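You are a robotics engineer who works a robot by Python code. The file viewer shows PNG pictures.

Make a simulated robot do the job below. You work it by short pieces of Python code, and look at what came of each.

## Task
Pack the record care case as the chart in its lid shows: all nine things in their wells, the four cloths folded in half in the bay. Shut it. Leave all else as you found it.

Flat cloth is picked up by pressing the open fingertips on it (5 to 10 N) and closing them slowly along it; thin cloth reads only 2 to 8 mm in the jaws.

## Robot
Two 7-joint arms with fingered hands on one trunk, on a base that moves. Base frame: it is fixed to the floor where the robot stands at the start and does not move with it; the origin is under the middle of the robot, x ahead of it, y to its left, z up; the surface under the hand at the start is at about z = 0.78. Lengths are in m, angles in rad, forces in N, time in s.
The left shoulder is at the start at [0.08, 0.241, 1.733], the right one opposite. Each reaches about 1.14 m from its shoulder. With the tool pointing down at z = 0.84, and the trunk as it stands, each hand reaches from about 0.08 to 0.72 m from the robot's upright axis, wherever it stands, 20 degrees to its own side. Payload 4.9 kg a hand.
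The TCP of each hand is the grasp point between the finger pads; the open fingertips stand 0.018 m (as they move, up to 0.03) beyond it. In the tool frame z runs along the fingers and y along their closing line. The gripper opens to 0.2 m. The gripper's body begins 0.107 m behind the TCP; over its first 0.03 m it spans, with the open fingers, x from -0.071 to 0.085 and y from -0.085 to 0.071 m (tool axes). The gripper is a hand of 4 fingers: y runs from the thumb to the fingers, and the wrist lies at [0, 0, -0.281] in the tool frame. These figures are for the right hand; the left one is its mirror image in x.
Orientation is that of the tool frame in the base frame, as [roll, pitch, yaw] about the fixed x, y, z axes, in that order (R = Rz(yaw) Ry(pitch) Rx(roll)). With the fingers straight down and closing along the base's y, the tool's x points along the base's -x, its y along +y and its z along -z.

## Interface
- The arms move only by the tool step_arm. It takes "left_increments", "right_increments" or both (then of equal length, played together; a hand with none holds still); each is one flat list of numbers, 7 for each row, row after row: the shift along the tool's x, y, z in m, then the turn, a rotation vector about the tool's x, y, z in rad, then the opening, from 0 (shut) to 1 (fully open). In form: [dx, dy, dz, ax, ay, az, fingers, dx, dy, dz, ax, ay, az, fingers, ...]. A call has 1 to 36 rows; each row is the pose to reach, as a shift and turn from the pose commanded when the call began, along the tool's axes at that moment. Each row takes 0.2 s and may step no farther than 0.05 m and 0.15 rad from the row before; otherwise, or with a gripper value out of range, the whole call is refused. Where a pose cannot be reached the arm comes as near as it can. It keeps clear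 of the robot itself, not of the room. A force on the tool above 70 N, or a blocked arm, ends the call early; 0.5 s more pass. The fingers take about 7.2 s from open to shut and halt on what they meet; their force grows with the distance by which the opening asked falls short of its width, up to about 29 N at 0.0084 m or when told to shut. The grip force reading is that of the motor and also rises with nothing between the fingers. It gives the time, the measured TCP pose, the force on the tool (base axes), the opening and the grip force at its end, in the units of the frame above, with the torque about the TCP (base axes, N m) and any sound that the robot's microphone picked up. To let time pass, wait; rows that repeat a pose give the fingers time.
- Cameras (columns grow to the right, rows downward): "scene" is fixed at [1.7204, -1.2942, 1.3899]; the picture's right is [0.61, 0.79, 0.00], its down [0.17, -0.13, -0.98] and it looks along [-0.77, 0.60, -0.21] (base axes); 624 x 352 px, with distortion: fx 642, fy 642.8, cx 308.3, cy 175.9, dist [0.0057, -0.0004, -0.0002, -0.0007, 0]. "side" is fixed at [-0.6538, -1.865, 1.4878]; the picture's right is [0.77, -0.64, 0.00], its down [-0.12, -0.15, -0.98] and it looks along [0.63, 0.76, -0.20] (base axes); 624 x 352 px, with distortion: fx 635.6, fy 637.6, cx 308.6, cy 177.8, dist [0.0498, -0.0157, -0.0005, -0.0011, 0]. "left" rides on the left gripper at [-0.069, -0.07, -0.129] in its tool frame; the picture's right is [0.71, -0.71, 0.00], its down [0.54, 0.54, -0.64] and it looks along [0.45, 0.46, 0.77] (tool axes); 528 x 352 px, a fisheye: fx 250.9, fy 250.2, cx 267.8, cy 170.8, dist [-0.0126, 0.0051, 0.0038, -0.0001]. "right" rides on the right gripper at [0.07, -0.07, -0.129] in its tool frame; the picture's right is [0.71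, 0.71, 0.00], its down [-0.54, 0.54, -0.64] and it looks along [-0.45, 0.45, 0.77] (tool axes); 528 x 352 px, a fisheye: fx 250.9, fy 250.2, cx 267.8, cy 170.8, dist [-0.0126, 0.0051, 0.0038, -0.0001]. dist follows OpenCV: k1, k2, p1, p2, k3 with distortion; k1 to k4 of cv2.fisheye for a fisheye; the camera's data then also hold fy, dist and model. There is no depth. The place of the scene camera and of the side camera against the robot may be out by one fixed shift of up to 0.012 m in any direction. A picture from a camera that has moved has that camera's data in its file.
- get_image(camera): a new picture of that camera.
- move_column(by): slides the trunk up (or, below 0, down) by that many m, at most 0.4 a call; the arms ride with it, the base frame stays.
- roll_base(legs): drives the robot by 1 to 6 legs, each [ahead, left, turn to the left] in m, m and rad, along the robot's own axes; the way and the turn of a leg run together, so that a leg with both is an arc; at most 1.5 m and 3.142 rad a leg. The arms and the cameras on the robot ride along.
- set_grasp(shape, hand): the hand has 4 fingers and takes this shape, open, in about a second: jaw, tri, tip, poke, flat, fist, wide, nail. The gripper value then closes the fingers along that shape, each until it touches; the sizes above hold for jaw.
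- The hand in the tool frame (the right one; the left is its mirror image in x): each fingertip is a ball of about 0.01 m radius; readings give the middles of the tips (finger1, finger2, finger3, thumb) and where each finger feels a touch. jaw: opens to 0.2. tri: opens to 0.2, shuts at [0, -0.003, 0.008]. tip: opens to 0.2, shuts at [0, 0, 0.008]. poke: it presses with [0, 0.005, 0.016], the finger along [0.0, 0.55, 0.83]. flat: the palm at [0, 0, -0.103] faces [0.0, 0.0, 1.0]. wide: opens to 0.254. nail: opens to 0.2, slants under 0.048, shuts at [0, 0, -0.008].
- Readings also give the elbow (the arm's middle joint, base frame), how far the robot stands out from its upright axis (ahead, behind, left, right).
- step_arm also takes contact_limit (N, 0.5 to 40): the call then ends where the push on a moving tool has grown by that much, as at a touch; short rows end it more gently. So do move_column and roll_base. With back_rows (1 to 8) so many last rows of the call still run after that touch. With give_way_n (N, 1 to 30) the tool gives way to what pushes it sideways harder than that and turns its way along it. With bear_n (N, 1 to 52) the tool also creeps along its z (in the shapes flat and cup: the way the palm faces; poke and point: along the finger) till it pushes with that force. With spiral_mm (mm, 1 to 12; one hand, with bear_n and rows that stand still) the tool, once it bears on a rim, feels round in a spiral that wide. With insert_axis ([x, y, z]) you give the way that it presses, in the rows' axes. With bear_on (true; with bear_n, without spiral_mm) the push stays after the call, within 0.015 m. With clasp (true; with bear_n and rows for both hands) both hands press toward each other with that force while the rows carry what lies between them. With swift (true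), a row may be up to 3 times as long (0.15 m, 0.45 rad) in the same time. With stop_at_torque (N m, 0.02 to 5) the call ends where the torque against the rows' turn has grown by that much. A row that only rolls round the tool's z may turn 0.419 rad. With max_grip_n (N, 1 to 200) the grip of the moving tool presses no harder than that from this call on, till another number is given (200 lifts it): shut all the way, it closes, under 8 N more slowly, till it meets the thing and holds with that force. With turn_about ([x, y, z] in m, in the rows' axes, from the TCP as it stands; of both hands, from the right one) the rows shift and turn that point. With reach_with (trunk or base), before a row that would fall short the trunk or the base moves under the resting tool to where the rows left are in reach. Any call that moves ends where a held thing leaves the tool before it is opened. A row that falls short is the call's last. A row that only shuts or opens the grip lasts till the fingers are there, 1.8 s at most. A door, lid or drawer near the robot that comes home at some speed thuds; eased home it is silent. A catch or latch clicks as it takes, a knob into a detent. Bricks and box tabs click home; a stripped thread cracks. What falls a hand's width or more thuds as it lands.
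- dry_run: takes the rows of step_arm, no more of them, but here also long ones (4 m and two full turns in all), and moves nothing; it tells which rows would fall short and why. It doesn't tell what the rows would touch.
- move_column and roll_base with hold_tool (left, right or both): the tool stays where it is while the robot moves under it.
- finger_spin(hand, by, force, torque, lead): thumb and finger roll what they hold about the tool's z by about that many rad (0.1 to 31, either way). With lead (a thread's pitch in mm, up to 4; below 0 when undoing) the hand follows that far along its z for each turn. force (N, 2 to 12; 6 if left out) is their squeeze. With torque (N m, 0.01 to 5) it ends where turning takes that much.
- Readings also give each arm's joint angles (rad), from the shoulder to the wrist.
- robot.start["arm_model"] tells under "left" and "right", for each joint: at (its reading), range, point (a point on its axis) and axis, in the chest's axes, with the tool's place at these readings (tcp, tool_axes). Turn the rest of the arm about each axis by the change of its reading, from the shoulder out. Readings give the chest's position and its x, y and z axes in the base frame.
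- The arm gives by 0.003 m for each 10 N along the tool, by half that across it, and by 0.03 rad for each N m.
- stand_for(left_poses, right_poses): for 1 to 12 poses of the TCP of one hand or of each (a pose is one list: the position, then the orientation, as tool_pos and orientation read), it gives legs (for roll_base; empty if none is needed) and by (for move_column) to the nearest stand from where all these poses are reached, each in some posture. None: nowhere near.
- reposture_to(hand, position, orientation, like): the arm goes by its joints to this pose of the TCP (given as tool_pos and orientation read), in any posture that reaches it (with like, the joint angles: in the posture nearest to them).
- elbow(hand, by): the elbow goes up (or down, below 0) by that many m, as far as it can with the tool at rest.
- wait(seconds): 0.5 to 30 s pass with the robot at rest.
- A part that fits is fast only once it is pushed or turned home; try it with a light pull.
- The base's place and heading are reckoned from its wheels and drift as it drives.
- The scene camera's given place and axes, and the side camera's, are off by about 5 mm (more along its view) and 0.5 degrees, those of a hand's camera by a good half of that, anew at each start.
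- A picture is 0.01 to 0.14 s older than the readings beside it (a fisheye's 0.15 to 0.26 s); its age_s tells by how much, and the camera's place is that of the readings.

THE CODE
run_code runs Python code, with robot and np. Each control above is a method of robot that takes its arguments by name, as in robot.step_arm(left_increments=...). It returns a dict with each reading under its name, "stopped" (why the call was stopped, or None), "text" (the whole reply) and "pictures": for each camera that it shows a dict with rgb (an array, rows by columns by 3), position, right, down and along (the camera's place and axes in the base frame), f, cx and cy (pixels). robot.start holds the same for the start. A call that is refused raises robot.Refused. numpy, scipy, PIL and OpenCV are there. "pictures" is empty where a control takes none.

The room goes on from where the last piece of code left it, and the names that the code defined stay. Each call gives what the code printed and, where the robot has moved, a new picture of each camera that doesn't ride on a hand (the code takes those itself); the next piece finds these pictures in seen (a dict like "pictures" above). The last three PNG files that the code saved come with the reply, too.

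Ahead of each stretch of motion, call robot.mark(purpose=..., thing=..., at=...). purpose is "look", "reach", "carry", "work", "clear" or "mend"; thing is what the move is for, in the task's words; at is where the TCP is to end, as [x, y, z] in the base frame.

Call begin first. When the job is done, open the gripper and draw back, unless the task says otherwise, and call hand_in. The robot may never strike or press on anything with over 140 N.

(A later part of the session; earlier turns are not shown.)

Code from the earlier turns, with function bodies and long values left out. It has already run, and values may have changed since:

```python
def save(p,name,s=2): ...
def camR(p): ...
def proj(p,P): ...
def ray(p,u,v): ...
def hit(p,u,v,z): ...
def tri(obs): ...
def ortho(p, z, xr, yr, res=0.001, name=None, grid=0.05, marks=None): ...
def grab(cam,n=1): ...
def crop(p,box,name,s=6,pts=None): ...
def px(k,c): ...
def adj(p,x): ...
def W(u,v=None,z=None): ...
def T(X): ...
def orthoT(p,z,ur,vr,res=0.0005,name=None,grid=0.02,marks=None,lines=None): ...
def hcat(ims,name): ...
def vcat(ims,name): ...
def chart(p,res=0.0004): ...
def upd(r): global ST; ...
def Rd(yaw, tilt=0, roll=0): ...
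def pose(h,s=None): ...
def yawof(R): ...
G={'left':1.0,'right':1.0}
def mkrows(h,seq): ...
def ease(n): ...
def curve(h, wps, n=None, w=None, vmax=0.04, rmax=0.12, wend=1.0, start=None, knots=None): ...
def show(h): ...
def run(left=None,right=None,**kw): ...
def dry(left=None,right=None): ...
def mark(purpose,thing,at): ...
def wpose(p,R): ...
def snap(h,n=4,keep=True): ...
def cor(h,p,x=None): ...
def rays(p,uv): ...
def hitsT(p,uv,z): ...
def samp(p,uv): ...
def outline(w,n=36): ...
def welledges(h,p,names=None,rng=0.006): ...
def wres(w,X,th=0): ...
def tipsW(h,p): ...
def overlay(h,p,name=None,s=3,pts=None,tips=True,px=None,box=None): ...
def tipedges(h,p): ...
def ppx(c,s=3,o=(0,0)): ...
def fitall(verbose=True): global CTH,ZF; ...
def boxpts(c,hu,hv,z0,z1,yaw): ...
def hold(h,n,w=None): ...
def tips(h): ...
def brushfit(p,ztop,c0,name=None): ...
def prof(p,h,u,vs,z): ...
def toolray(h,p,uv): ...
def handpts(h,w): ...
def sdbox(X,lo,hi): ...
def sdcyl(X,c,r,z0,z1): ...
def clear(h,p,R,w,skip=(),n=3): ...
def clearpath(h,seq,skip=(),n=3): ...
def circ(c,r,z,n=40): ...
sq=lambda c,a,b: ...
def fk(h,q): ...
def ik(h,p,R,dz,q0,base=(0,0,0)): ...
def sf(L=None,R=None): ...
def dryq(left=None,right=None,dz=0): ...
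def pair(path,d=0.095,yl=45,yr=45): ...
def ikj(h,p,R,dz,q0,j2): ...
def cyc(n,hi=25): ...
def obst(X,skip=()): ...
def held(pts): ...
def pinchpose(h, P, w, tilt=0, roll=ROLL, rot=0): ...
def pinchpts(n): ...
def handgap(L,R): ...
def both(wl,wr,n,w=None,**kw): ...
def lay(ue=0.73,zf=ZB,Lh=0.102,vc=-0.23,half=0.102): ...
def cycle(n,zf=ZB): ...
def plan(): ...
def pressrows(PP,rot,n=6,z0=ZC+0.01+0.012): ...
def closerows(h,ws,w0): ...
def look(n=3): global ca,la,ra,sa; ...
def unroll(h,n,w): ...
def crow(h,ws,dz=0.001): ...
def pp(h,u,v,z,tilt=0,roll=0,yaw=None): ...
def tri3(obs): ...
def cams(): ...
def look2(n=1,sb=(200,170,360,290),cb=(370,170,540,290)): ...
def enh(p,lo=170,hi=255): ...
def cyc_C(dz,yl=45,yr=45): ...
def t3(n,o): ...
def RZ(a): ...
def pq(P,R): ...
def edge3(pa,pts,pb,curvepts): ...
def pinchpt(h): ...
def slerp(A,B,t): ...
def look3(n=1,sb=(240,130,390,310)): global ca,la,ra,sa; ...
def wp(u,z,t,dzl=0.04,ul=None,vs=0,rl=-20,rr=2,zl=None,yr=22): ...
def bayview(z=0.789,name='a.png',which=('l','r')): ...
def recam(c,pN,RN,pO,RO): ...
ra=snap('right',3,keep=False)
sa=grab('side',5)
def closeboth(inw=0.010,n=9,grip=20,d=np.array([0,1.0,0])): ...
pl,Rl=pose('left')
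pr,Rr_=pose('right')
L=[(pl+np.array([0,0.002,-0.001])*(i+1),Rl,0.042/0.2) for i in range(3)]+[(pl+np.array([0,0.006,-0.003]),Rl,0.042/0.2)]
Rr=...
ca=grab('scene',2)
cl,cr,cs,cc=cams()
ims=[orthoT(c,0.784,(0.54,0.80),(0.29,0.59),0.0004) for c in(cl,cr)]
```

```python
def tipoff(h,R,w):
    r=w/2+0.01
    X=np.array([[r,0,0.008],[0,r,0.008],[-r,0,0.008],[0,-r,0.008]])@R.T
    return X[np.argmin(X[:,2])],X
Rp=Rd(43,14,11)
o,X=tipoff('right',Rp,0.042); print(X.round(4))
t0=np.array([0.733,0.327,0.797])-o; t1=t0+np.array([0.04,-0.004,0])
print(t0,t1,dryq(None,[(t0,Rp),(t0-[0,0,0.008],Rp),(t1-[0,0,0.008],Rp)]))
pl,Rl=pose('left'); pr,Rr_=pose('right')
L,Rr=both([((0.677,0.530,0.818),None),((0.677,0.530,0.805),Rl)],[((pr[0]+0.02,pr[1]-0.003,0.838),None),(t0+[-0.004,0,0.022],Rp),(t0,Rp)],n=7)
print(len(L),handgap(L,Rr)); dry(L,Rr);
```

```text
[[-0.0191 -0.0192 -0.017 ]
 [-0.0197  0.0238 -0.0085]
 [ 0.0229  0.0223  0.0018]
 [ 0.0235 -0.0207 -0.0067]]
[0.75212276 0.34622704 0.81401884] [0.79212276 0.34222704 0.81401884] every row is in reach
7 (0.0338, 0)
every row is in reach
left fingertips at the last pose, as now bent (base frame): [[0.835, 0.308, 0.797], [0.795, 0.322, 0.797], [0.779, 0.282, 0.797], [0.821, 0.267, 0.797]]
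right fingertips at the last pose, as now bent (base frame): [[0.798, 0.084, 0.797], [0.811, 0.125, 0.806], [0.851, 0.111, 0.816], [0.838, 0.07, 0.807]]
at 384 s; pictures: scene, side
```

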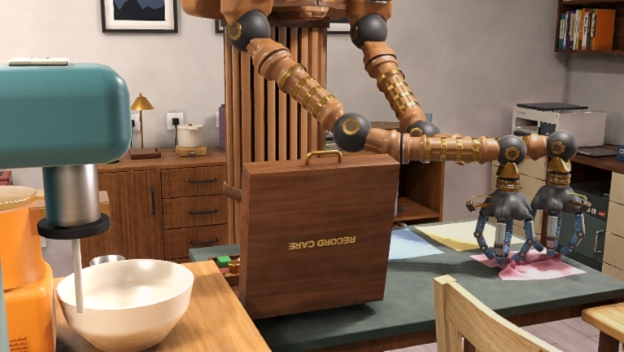

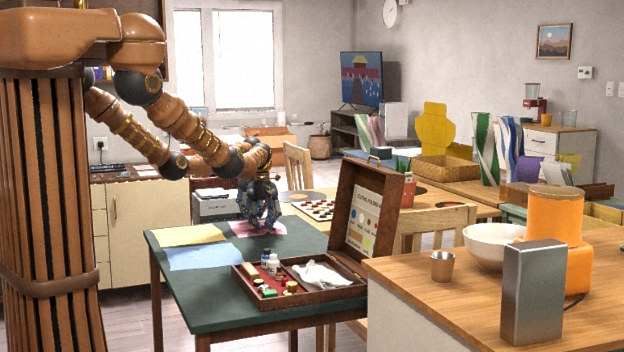

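```python
mark('mend','pink cloth',(0.677,0.530,0.80))
run(L,Rr)
r=run(hold('left',6),hold('right',6),bear_n=5)
robot.wait(seconds=0.5)
print(tips('left').round(4)); print(tips('right').round(4))
look3(1,sb=(200,180,310,250)); ca=grab('scene',1); crop(ca,(460,225,600,290),'c.png',11)
```

```text
t 386.3 stopped: None ["left joints allow a turn about the tool's z of: [5.236, -1.396]", "right joints allow a turn about the tool's z of: [4.712, -1.92]"]
left T [0.6765 0.5307 0.805 ] yaw 43.4 z [-0.003 -0.002 -1.   ] w 0.0416 gf 0.0 F [-0.1 -0.   1.9] tq [0.11 0.07 0.24] q [-0.194, 0.716, 0.538, 1.033, -0.342, -1.665, 1.751]
right T [0.7521 0.346  0.8143] yaw 44.5 z [ 0.239  0.191 -0.952] w 0.0423 gf 0.0 F [0.  0.5 0. ] tq [-0.01  0.01 -0.07] q [-0.094, 0.75, -0.712, 1.023, 0.36, -1.332, -1.333]
t 387.9 stopped: None ["left joints allow a turn about the tool's z of: [5.236, -1.396]", "right joints allow a turn about the tool's z of: [4.712, -1.92]"]
left T [0.6767 0.5306 0.8004] yaw 43.4 z [-0.003 -0.002 -1.   ] w 0.0416 gf 0.1 F [-0.1 -0.3  1.5] tq [0.13 0.01 0.36] q [-0.19, 0.717, 0.538, 1.018, -0.342, -1.653, 1.752]
right T [0.7546 0.3475 0.806 ] yaw 44.5 z [ 0.238  0.189 -0.953] w 0.0427 gf 0.0 F [-0.8 -0.7  4. ] tq [ 0.03  0.16 -0.07] q [-0.106, 0.759, -0.709, 0.983, 0.363, -1.306, -1.339]
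tips [[-0.0306, 0.0001, 0.0086], [-0.0003, 0.0294, 0.008], [0.0306, -0.0001, 0.0076], [-0.0003, -0.0307, 0.0079]]
[[0.6988 0.5517 0.7917]
 [0.6566 0.5521 0.7924]
 [0.6545 0.5094 0.7929]
 [0.698  0.5085 0.7925]]
tips [[0.0302, -0.0003, 0.0072], [0.0002, 0.0309, 0.0083], [-0.0309, 0.0, 0.0077], [0.0001, -0.0316, 0.0086]]
[[0.736  0.3285 0.79  ]
 [0.735  0.3712 0.7971]
 [0.7775 0.3696 0.808 ]
 [0.7785 0.3263 0.7987]]
at 388 s; pictures: scene, side, a.png, b.png, c.png
```

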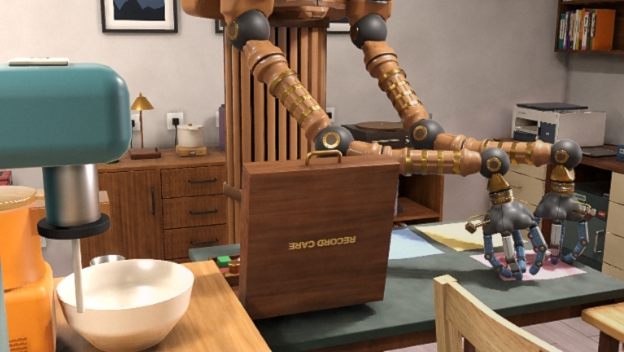

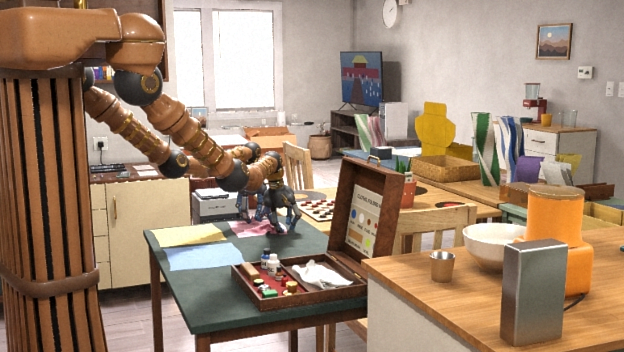

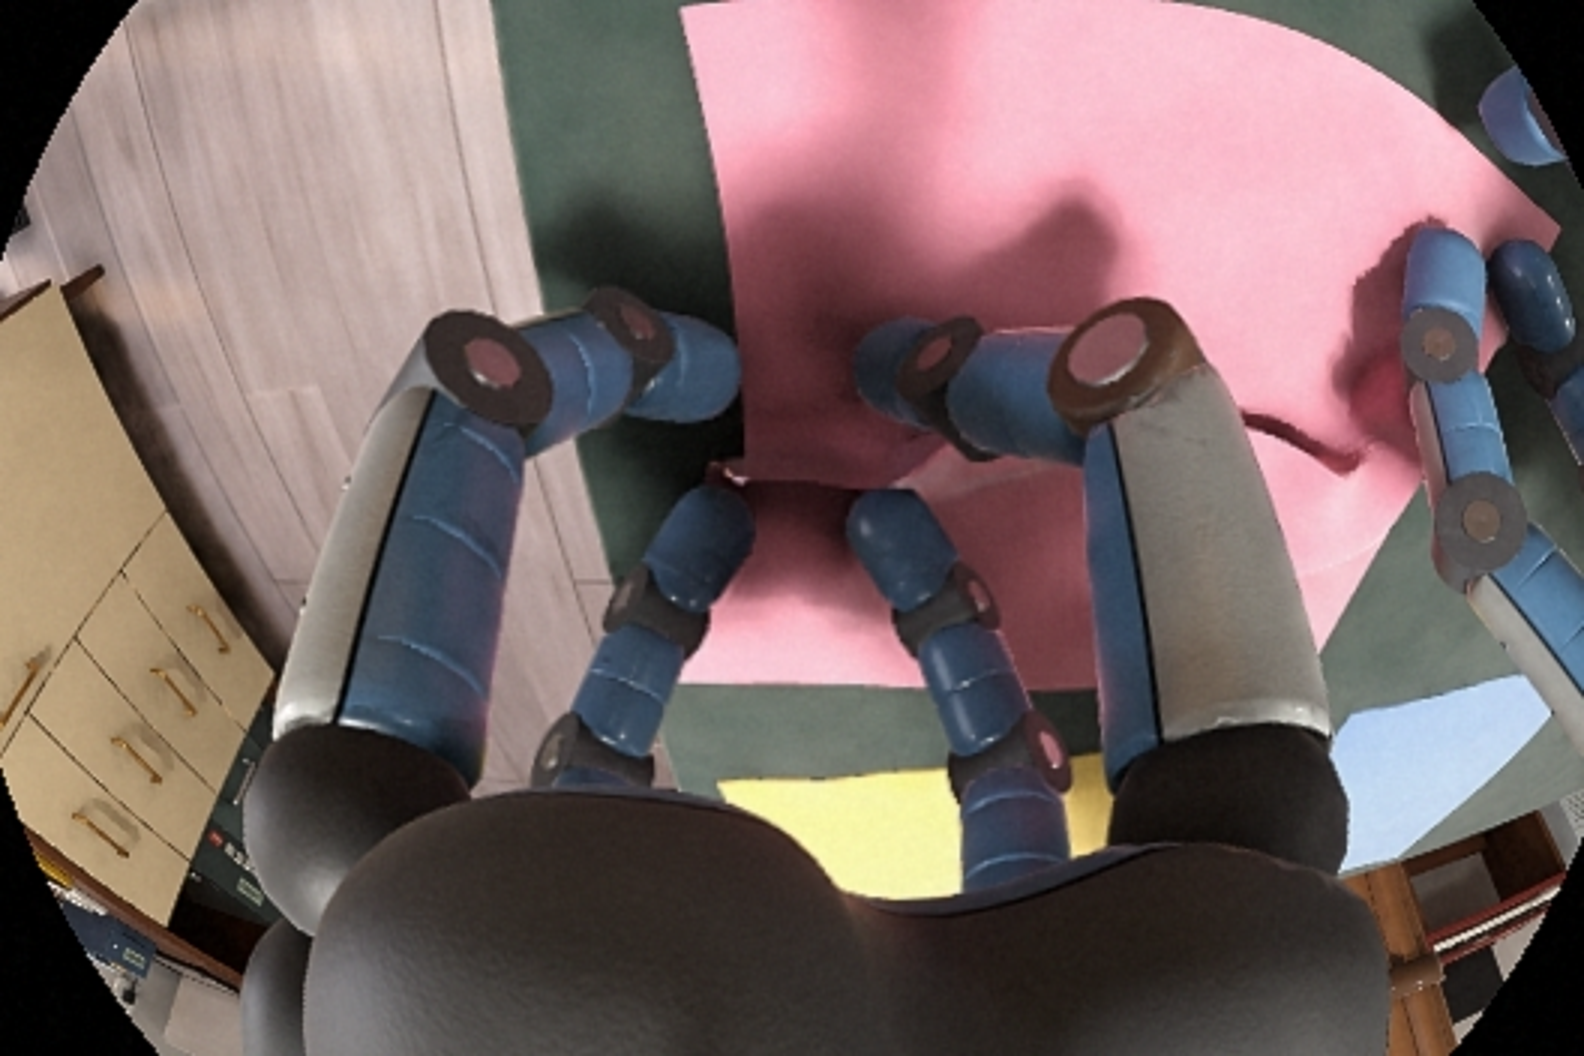

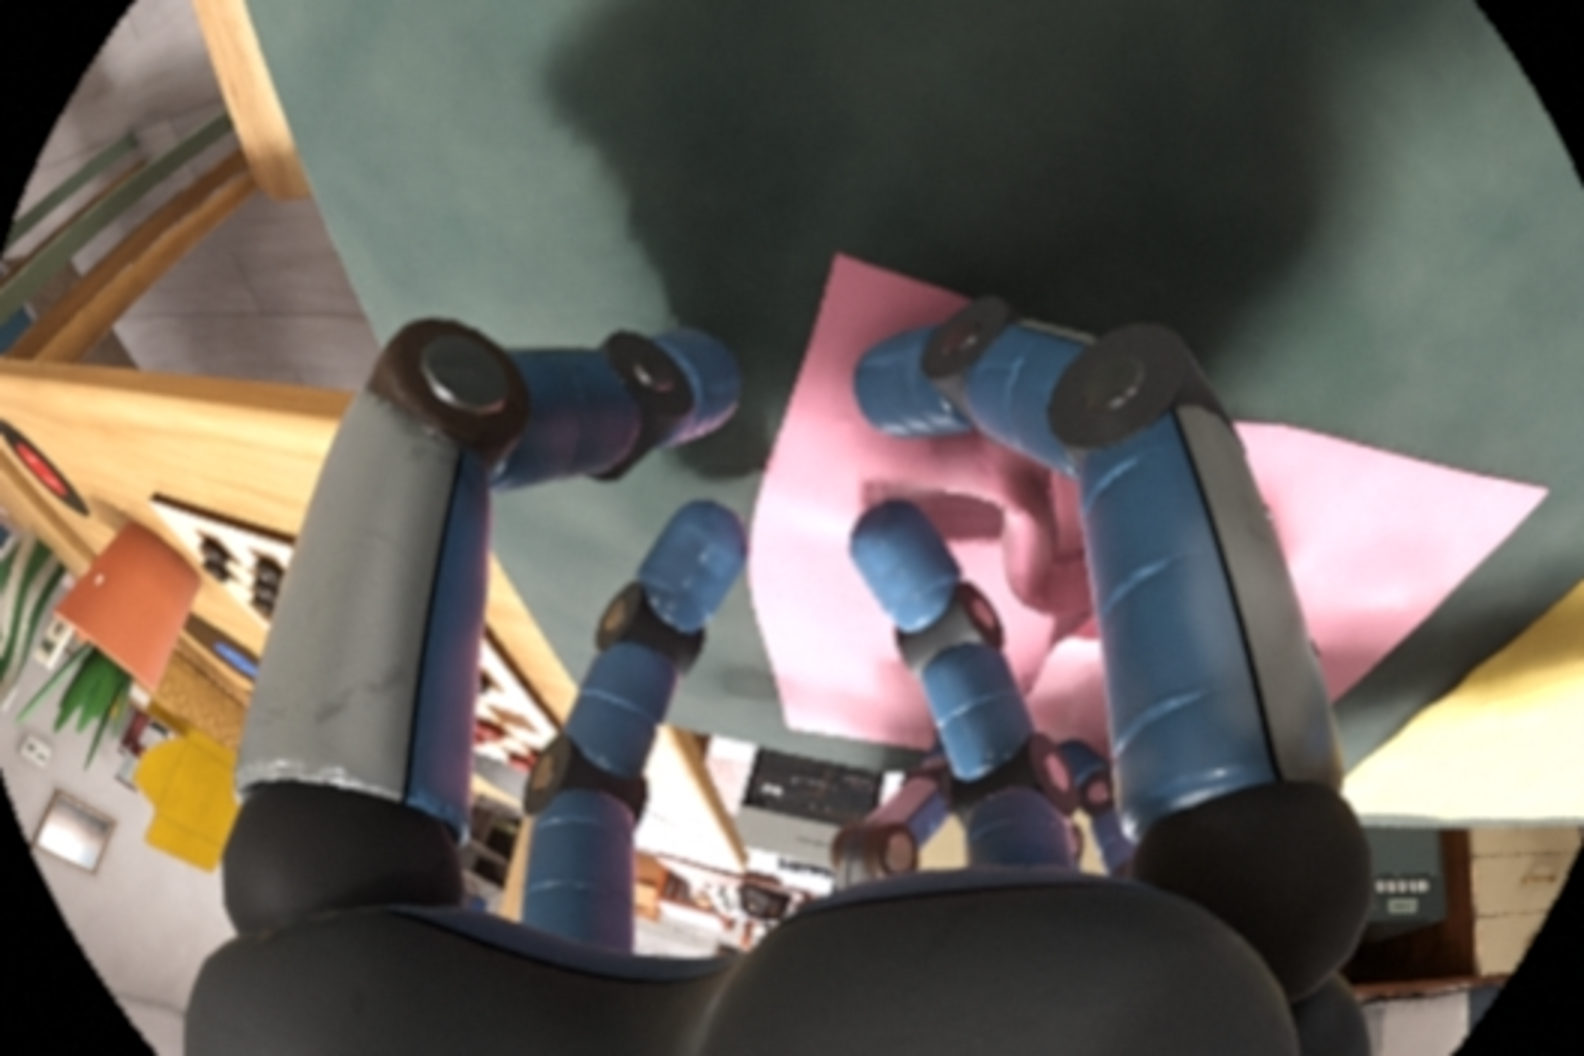

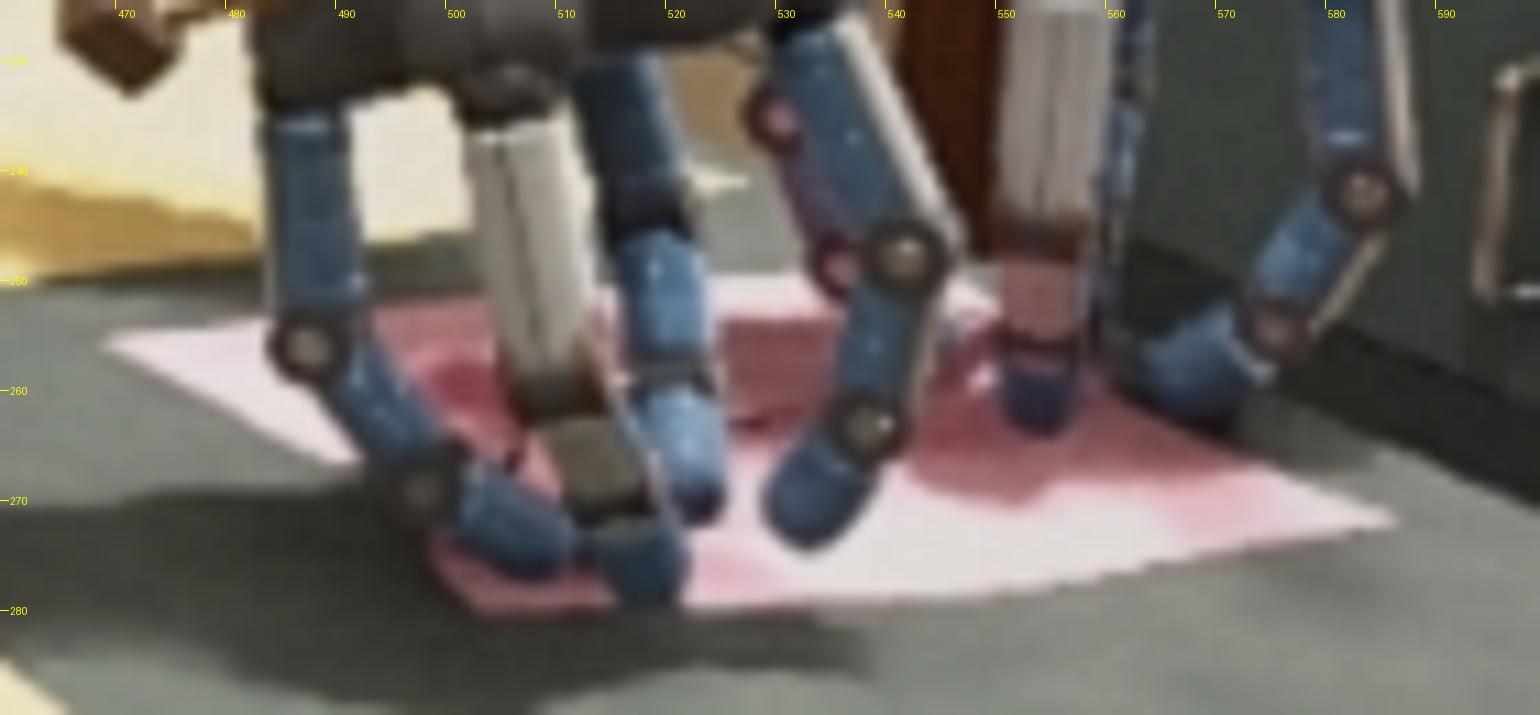

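```python
pl,Rl=pose('left'); pr,Rr_=pose('right')
n=9
L=[(pl,Rl,0.0)]*n
Rr=[(pr+np.array([0.038,-0.004,0])*e,Rr_,G['right']) for e in ease(n)]
r=run(L,Rr,bear_n=6,max_grip_n=12)
robot.wait(seconds=0.5)
print(tips('left').round(4)); print(tips('right').round(4))
look3(1,sb=(200,180,310,250)); ca=grab('scene',1); crop(ca,(460,225,600,290),'c.png',11)
```

```text
t 390.7 stopped: None ["left joints allow a turn about the tool's z of: [5.236, -1.396]", "right joints allow a turn about the tool's z of: [4.712, -1.745]"]
left T [0.6776 0.5296 0.8015] yaw 43.4 z [-0.002 -0.004 -1.   ] w 0.0 gf 11.9 F [ 0.4 -2.   3.9] tq [ 0.2  -0.08  0.11] q [-0.19, 0.719, 0.538, 1.018, -0.342, -1.655, 1.752]
right T [0.7917 0.3437 0.8073] yaw 44.5 z [ 0.235  0.189 -0.953] w 0.0423 gf 0.0 F [-2.8  0.3  4.6] tq [-0.2   0.05 -0.3 ] q [-0.129, 0.836, -0.684, 0.831, 0.405, -1.241, -1.4]
tips [[-0.0111, -0.0008, 0.0094], [0.0005, 0.0145, 0.0087], [0.0107, 0.0042, 0.01], [0.0006, -0.012, 0.0089]]
[[0.6862 0.5366 0.7921]
 [0.6673 0.5398 0.7928]
 [0.6669 0.5253 0.7915]
 [0.6854 0.5204 0.7926]]
tips [[0.0304, 0.0011, 0.0074], [0.0002, 0.0309, 0.0083], [-0.0309, 0.0, 0.0077], [0.0001, -0.0316, 0.0086]]
[[0.7719 0.3255 0.7911]
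 [0.772  0.3673 0.7985]
 [0.8145 0.3658 0.8092]
 [0.8155 0.3225 0.8   ]]
at 391 s; pictures: scene, side, a.png, b.png, c.png
```

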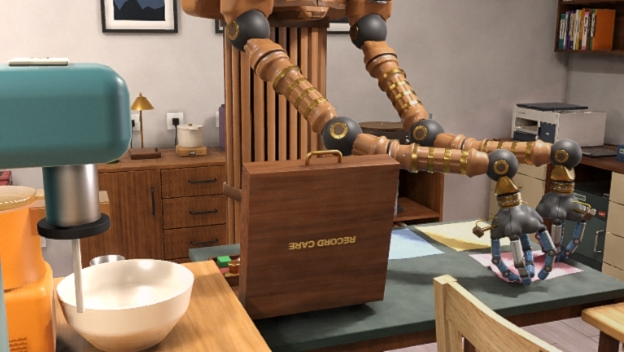

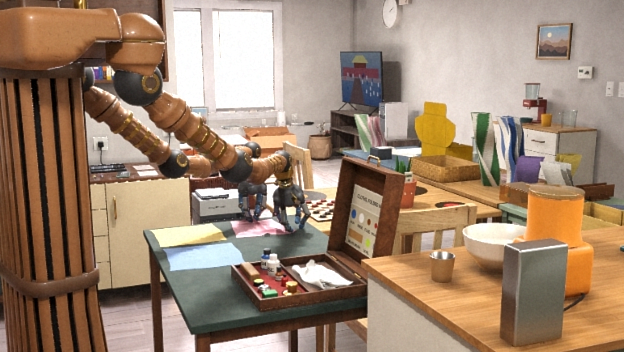

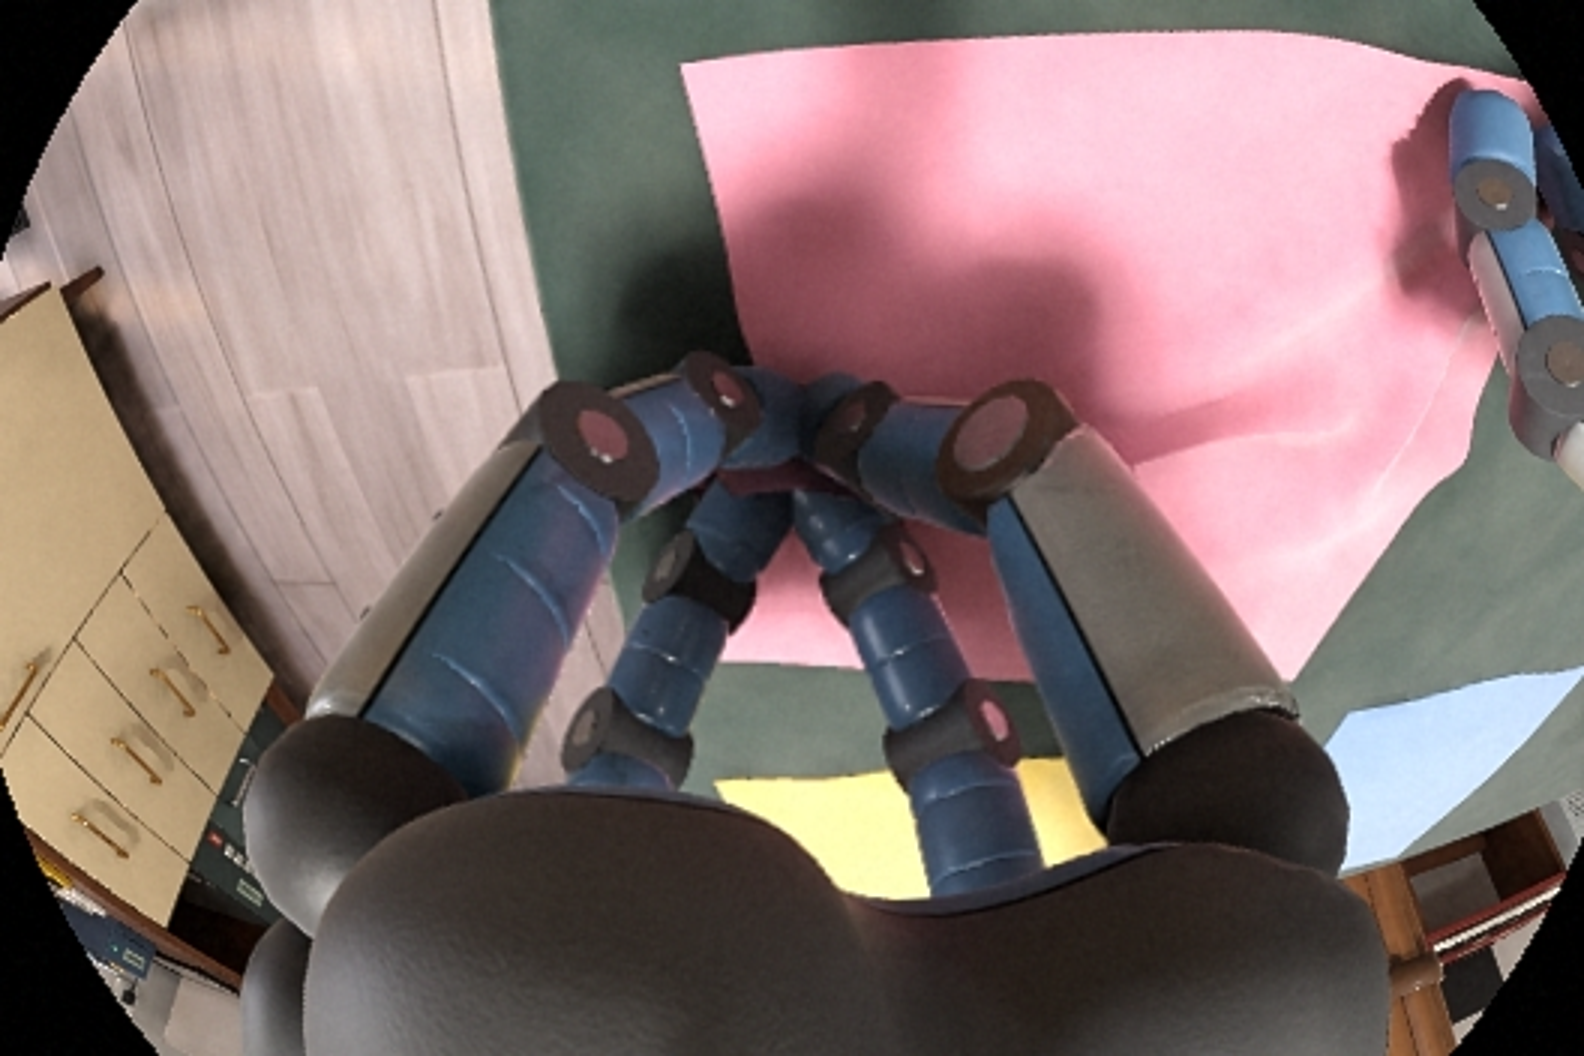

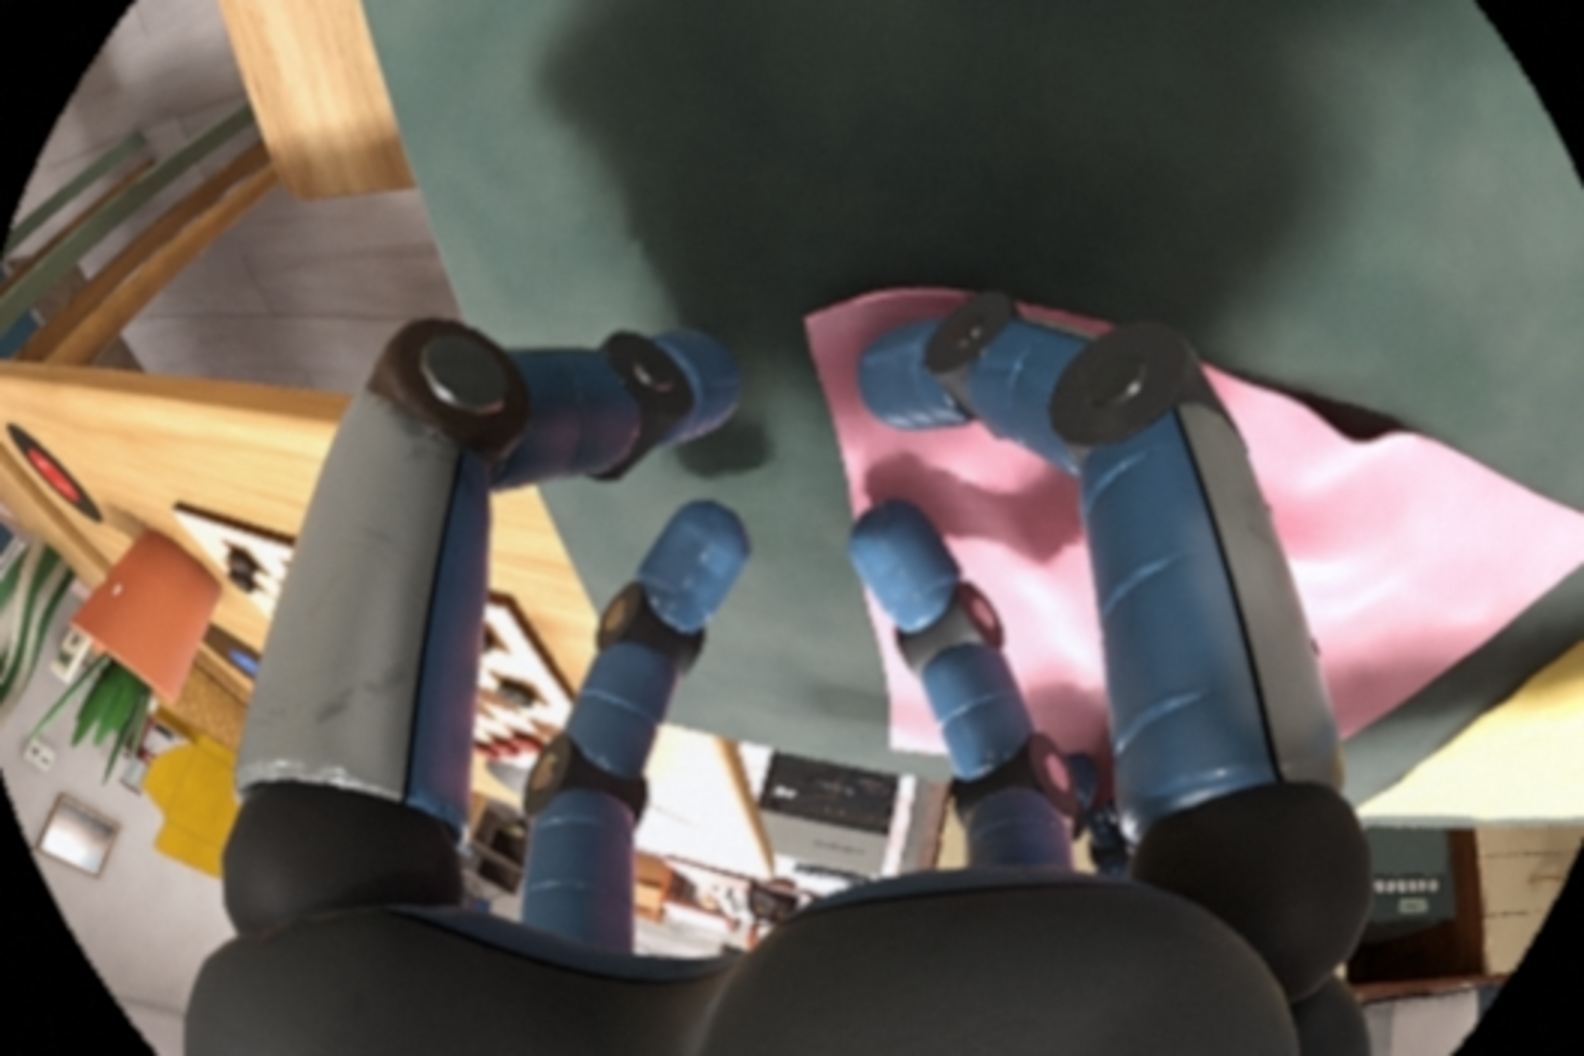

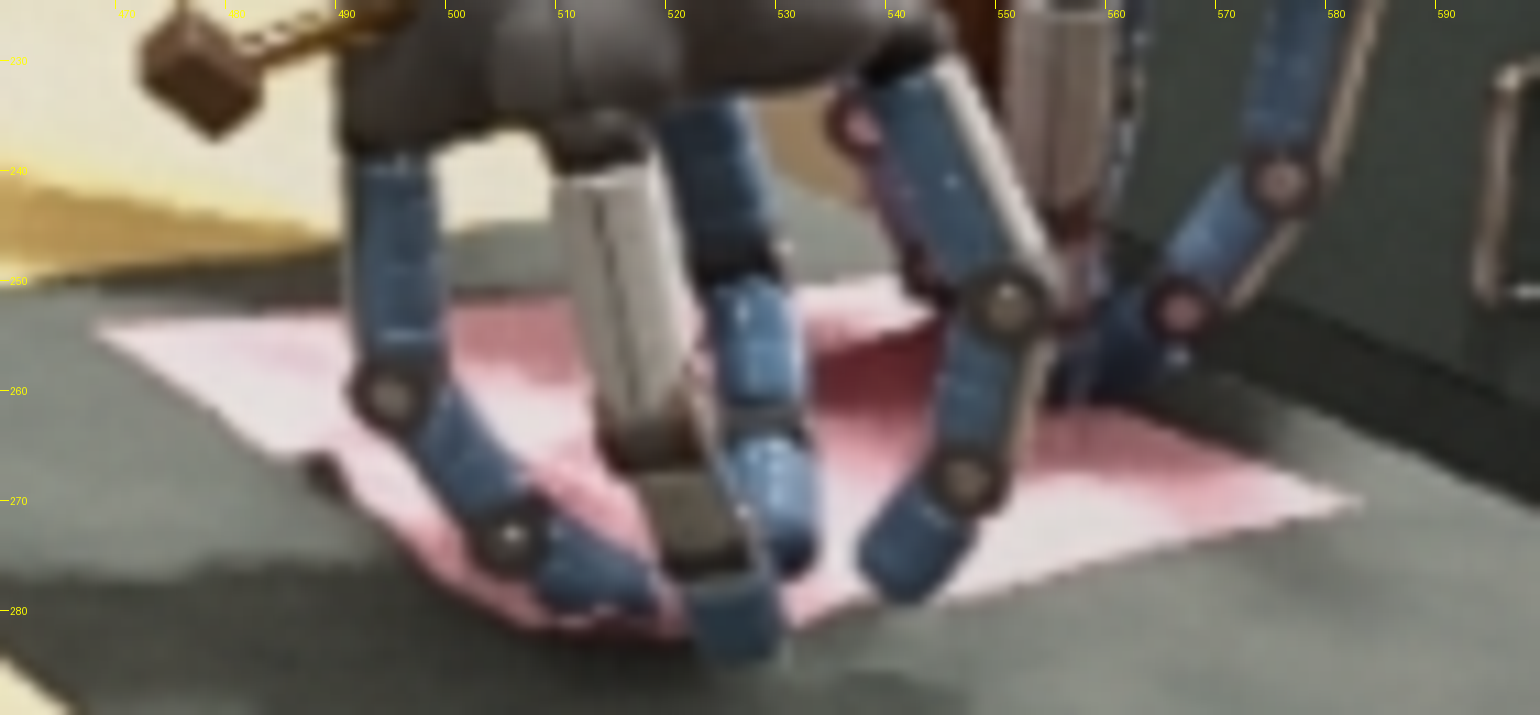

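```python
cl,cr,cs,cc=cams()
ims=[orthoT(c,0.783,(0.52,0.82),(0.28,0.58),0.0004) for c in(cl,cr)]
hcat(ims,'a.png')
print(hitsT(cl,[(682/3,65/3),(1293/3,682/3)],0.783).round(4), hitsT(cr,[(805/3,320/3),(890/3,748/3)],0.783).round(4), hitsT(cc,[(468,254),(583.5,270)],0.783).round(4))
```

```text
[[0.7638 0.5488 0.783 ]
 [0.5527 0.3321 0.783 ]] [[0.7947 0.3172 0.783 ]
 [0.7633 0.5446 0.783 ]] [[0.5774 0.3274 0.783 ]
 [0.8289 0.5533 0.783 ]]
at 391 s; pictures: a.png
```

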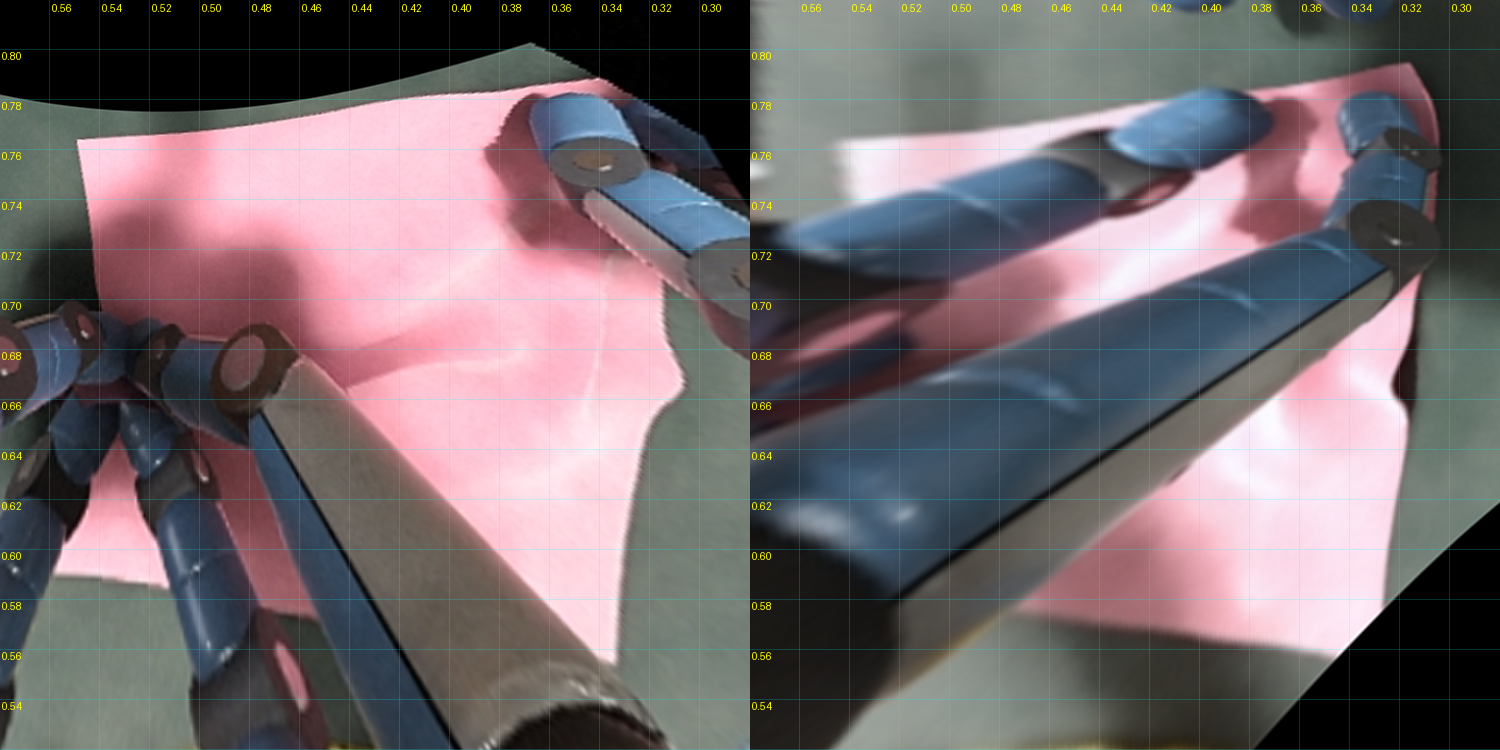

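```python
def innerpair(h,R,w):
    r=w/2+0.01
    X=np.array([[r,0,0.008],[0,r,0.008],[-r,0,0.008],[0,-r,0.008]])@R.T
    k=np.argsort(X[:,1]); k=k[2:] if h=='right' else k[:2]
    return X[k].mean(0),X[k]
Rq=Rd(45,0,-5); o,X=innerpair('right',Rq,0.09); print(o,X)
t=np.array([0.673,0.346,0.797])-o; print(t)
pr,Rr_=pose('right')
Rr=curve('right',[(pr+[-0.004,0,0.02],Rr_),((0.70,t[1],0.84),Rq),(t+[0,0,0.012],Rq),(t,Rq)],n=12)
Rr=[(p,R,(G['right'] if i<2 else 0.45)) for i,(p,R,g) in enumerate(Rr)]
print(len(Rr),[np.round(p[2],3) for p,R,g in Rr],handgap(hold('left',len(Rr)),Rr)); dry(None,Rr)
mark('reach','pink cloth',t)
run(None,Rr)
r=run(None,hold('right',7),bear_n=7)
robot.wait(seconds=0.5)
print(tips('right').round(4))
look3(1,sb=(200,180,310,250)); ca=grab('scene',1); crop(ca,(460,225,600,290),'c.png',11)
```

```text
[-3.46944695e-18  3.80456355e-02 -1.13591205e-02] [[-0.03889087  0.03804564 -0.01135912]
 [ 0.03889087  0.03804564 -0.01135912]]
[0.673      0.30795436 0.80835912]
12 [np.float64(0.815), np.float64(0.825), np.float64(0.83), np.float64(0.833), np.float64(0.836), np.float64(0.838), np.float64(0.84), np.float64(0.84), np.float64(0.834), np.float64(0.824), np.float64(0.815), np.float64(0.808)] (0.0653, 2)
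every row is in reach
right fingertips at the last pose, as now bent (base frame): [[0.708, 0.07, 0.8], [0.722, 0.112, 0.796], [0.763, 0.098, 0.796], [0.75, 0.056, 0.8]]
t 394.0 stopped: None ["right joints allow a turn about the tool's z of: [4.712, -1.745]"]
right T [0.6734 0.3076 0.8058] yaw 45.0 z [ 0.004 -0.08  -0.997] w 0.0899 gf 0.1 F [-2.1  0.1  0.8] tq [ 0.02 -0.38  0.  ] q [-0.176, 0.803, -0.705, 0.934, 0.438, -1.66, -1.321]
t 395.7 stopped: None ['right_touch: [-, -, [-0.0534, 0.0053, 0.0188], -]', "right joints allow a turn about the tool's z of: [4.712, -1.745]"]
right T [0.6735 0.3076 0.8019] yaw 45.1 z [ 0.003 -0.079 -0.997] w 0.0906 gf 0.0 F [-2.  -0.4  6.5] tq [ 0.47 -0.02 -0.01] q [-0.18, 0.803, -0.703, 0.922, 0.438, -1.649, -1.326]
tips [[0.0545, 0.0002, 0.0087], [0.0001, 0.0549, 0.0085], [-0.0553, 0.0, 0.0085], [0.0004, -0.0553, 0.0079]]
[[0.635  0.2685 0.7962]
 [0.6345 0.3454 0.7903]
 [0.7125 0.346  0.7904]
 [0.7125 0.2678 0.7972]]
at 396 s; pictures: scene, side, a.png, b.png, c.png
```

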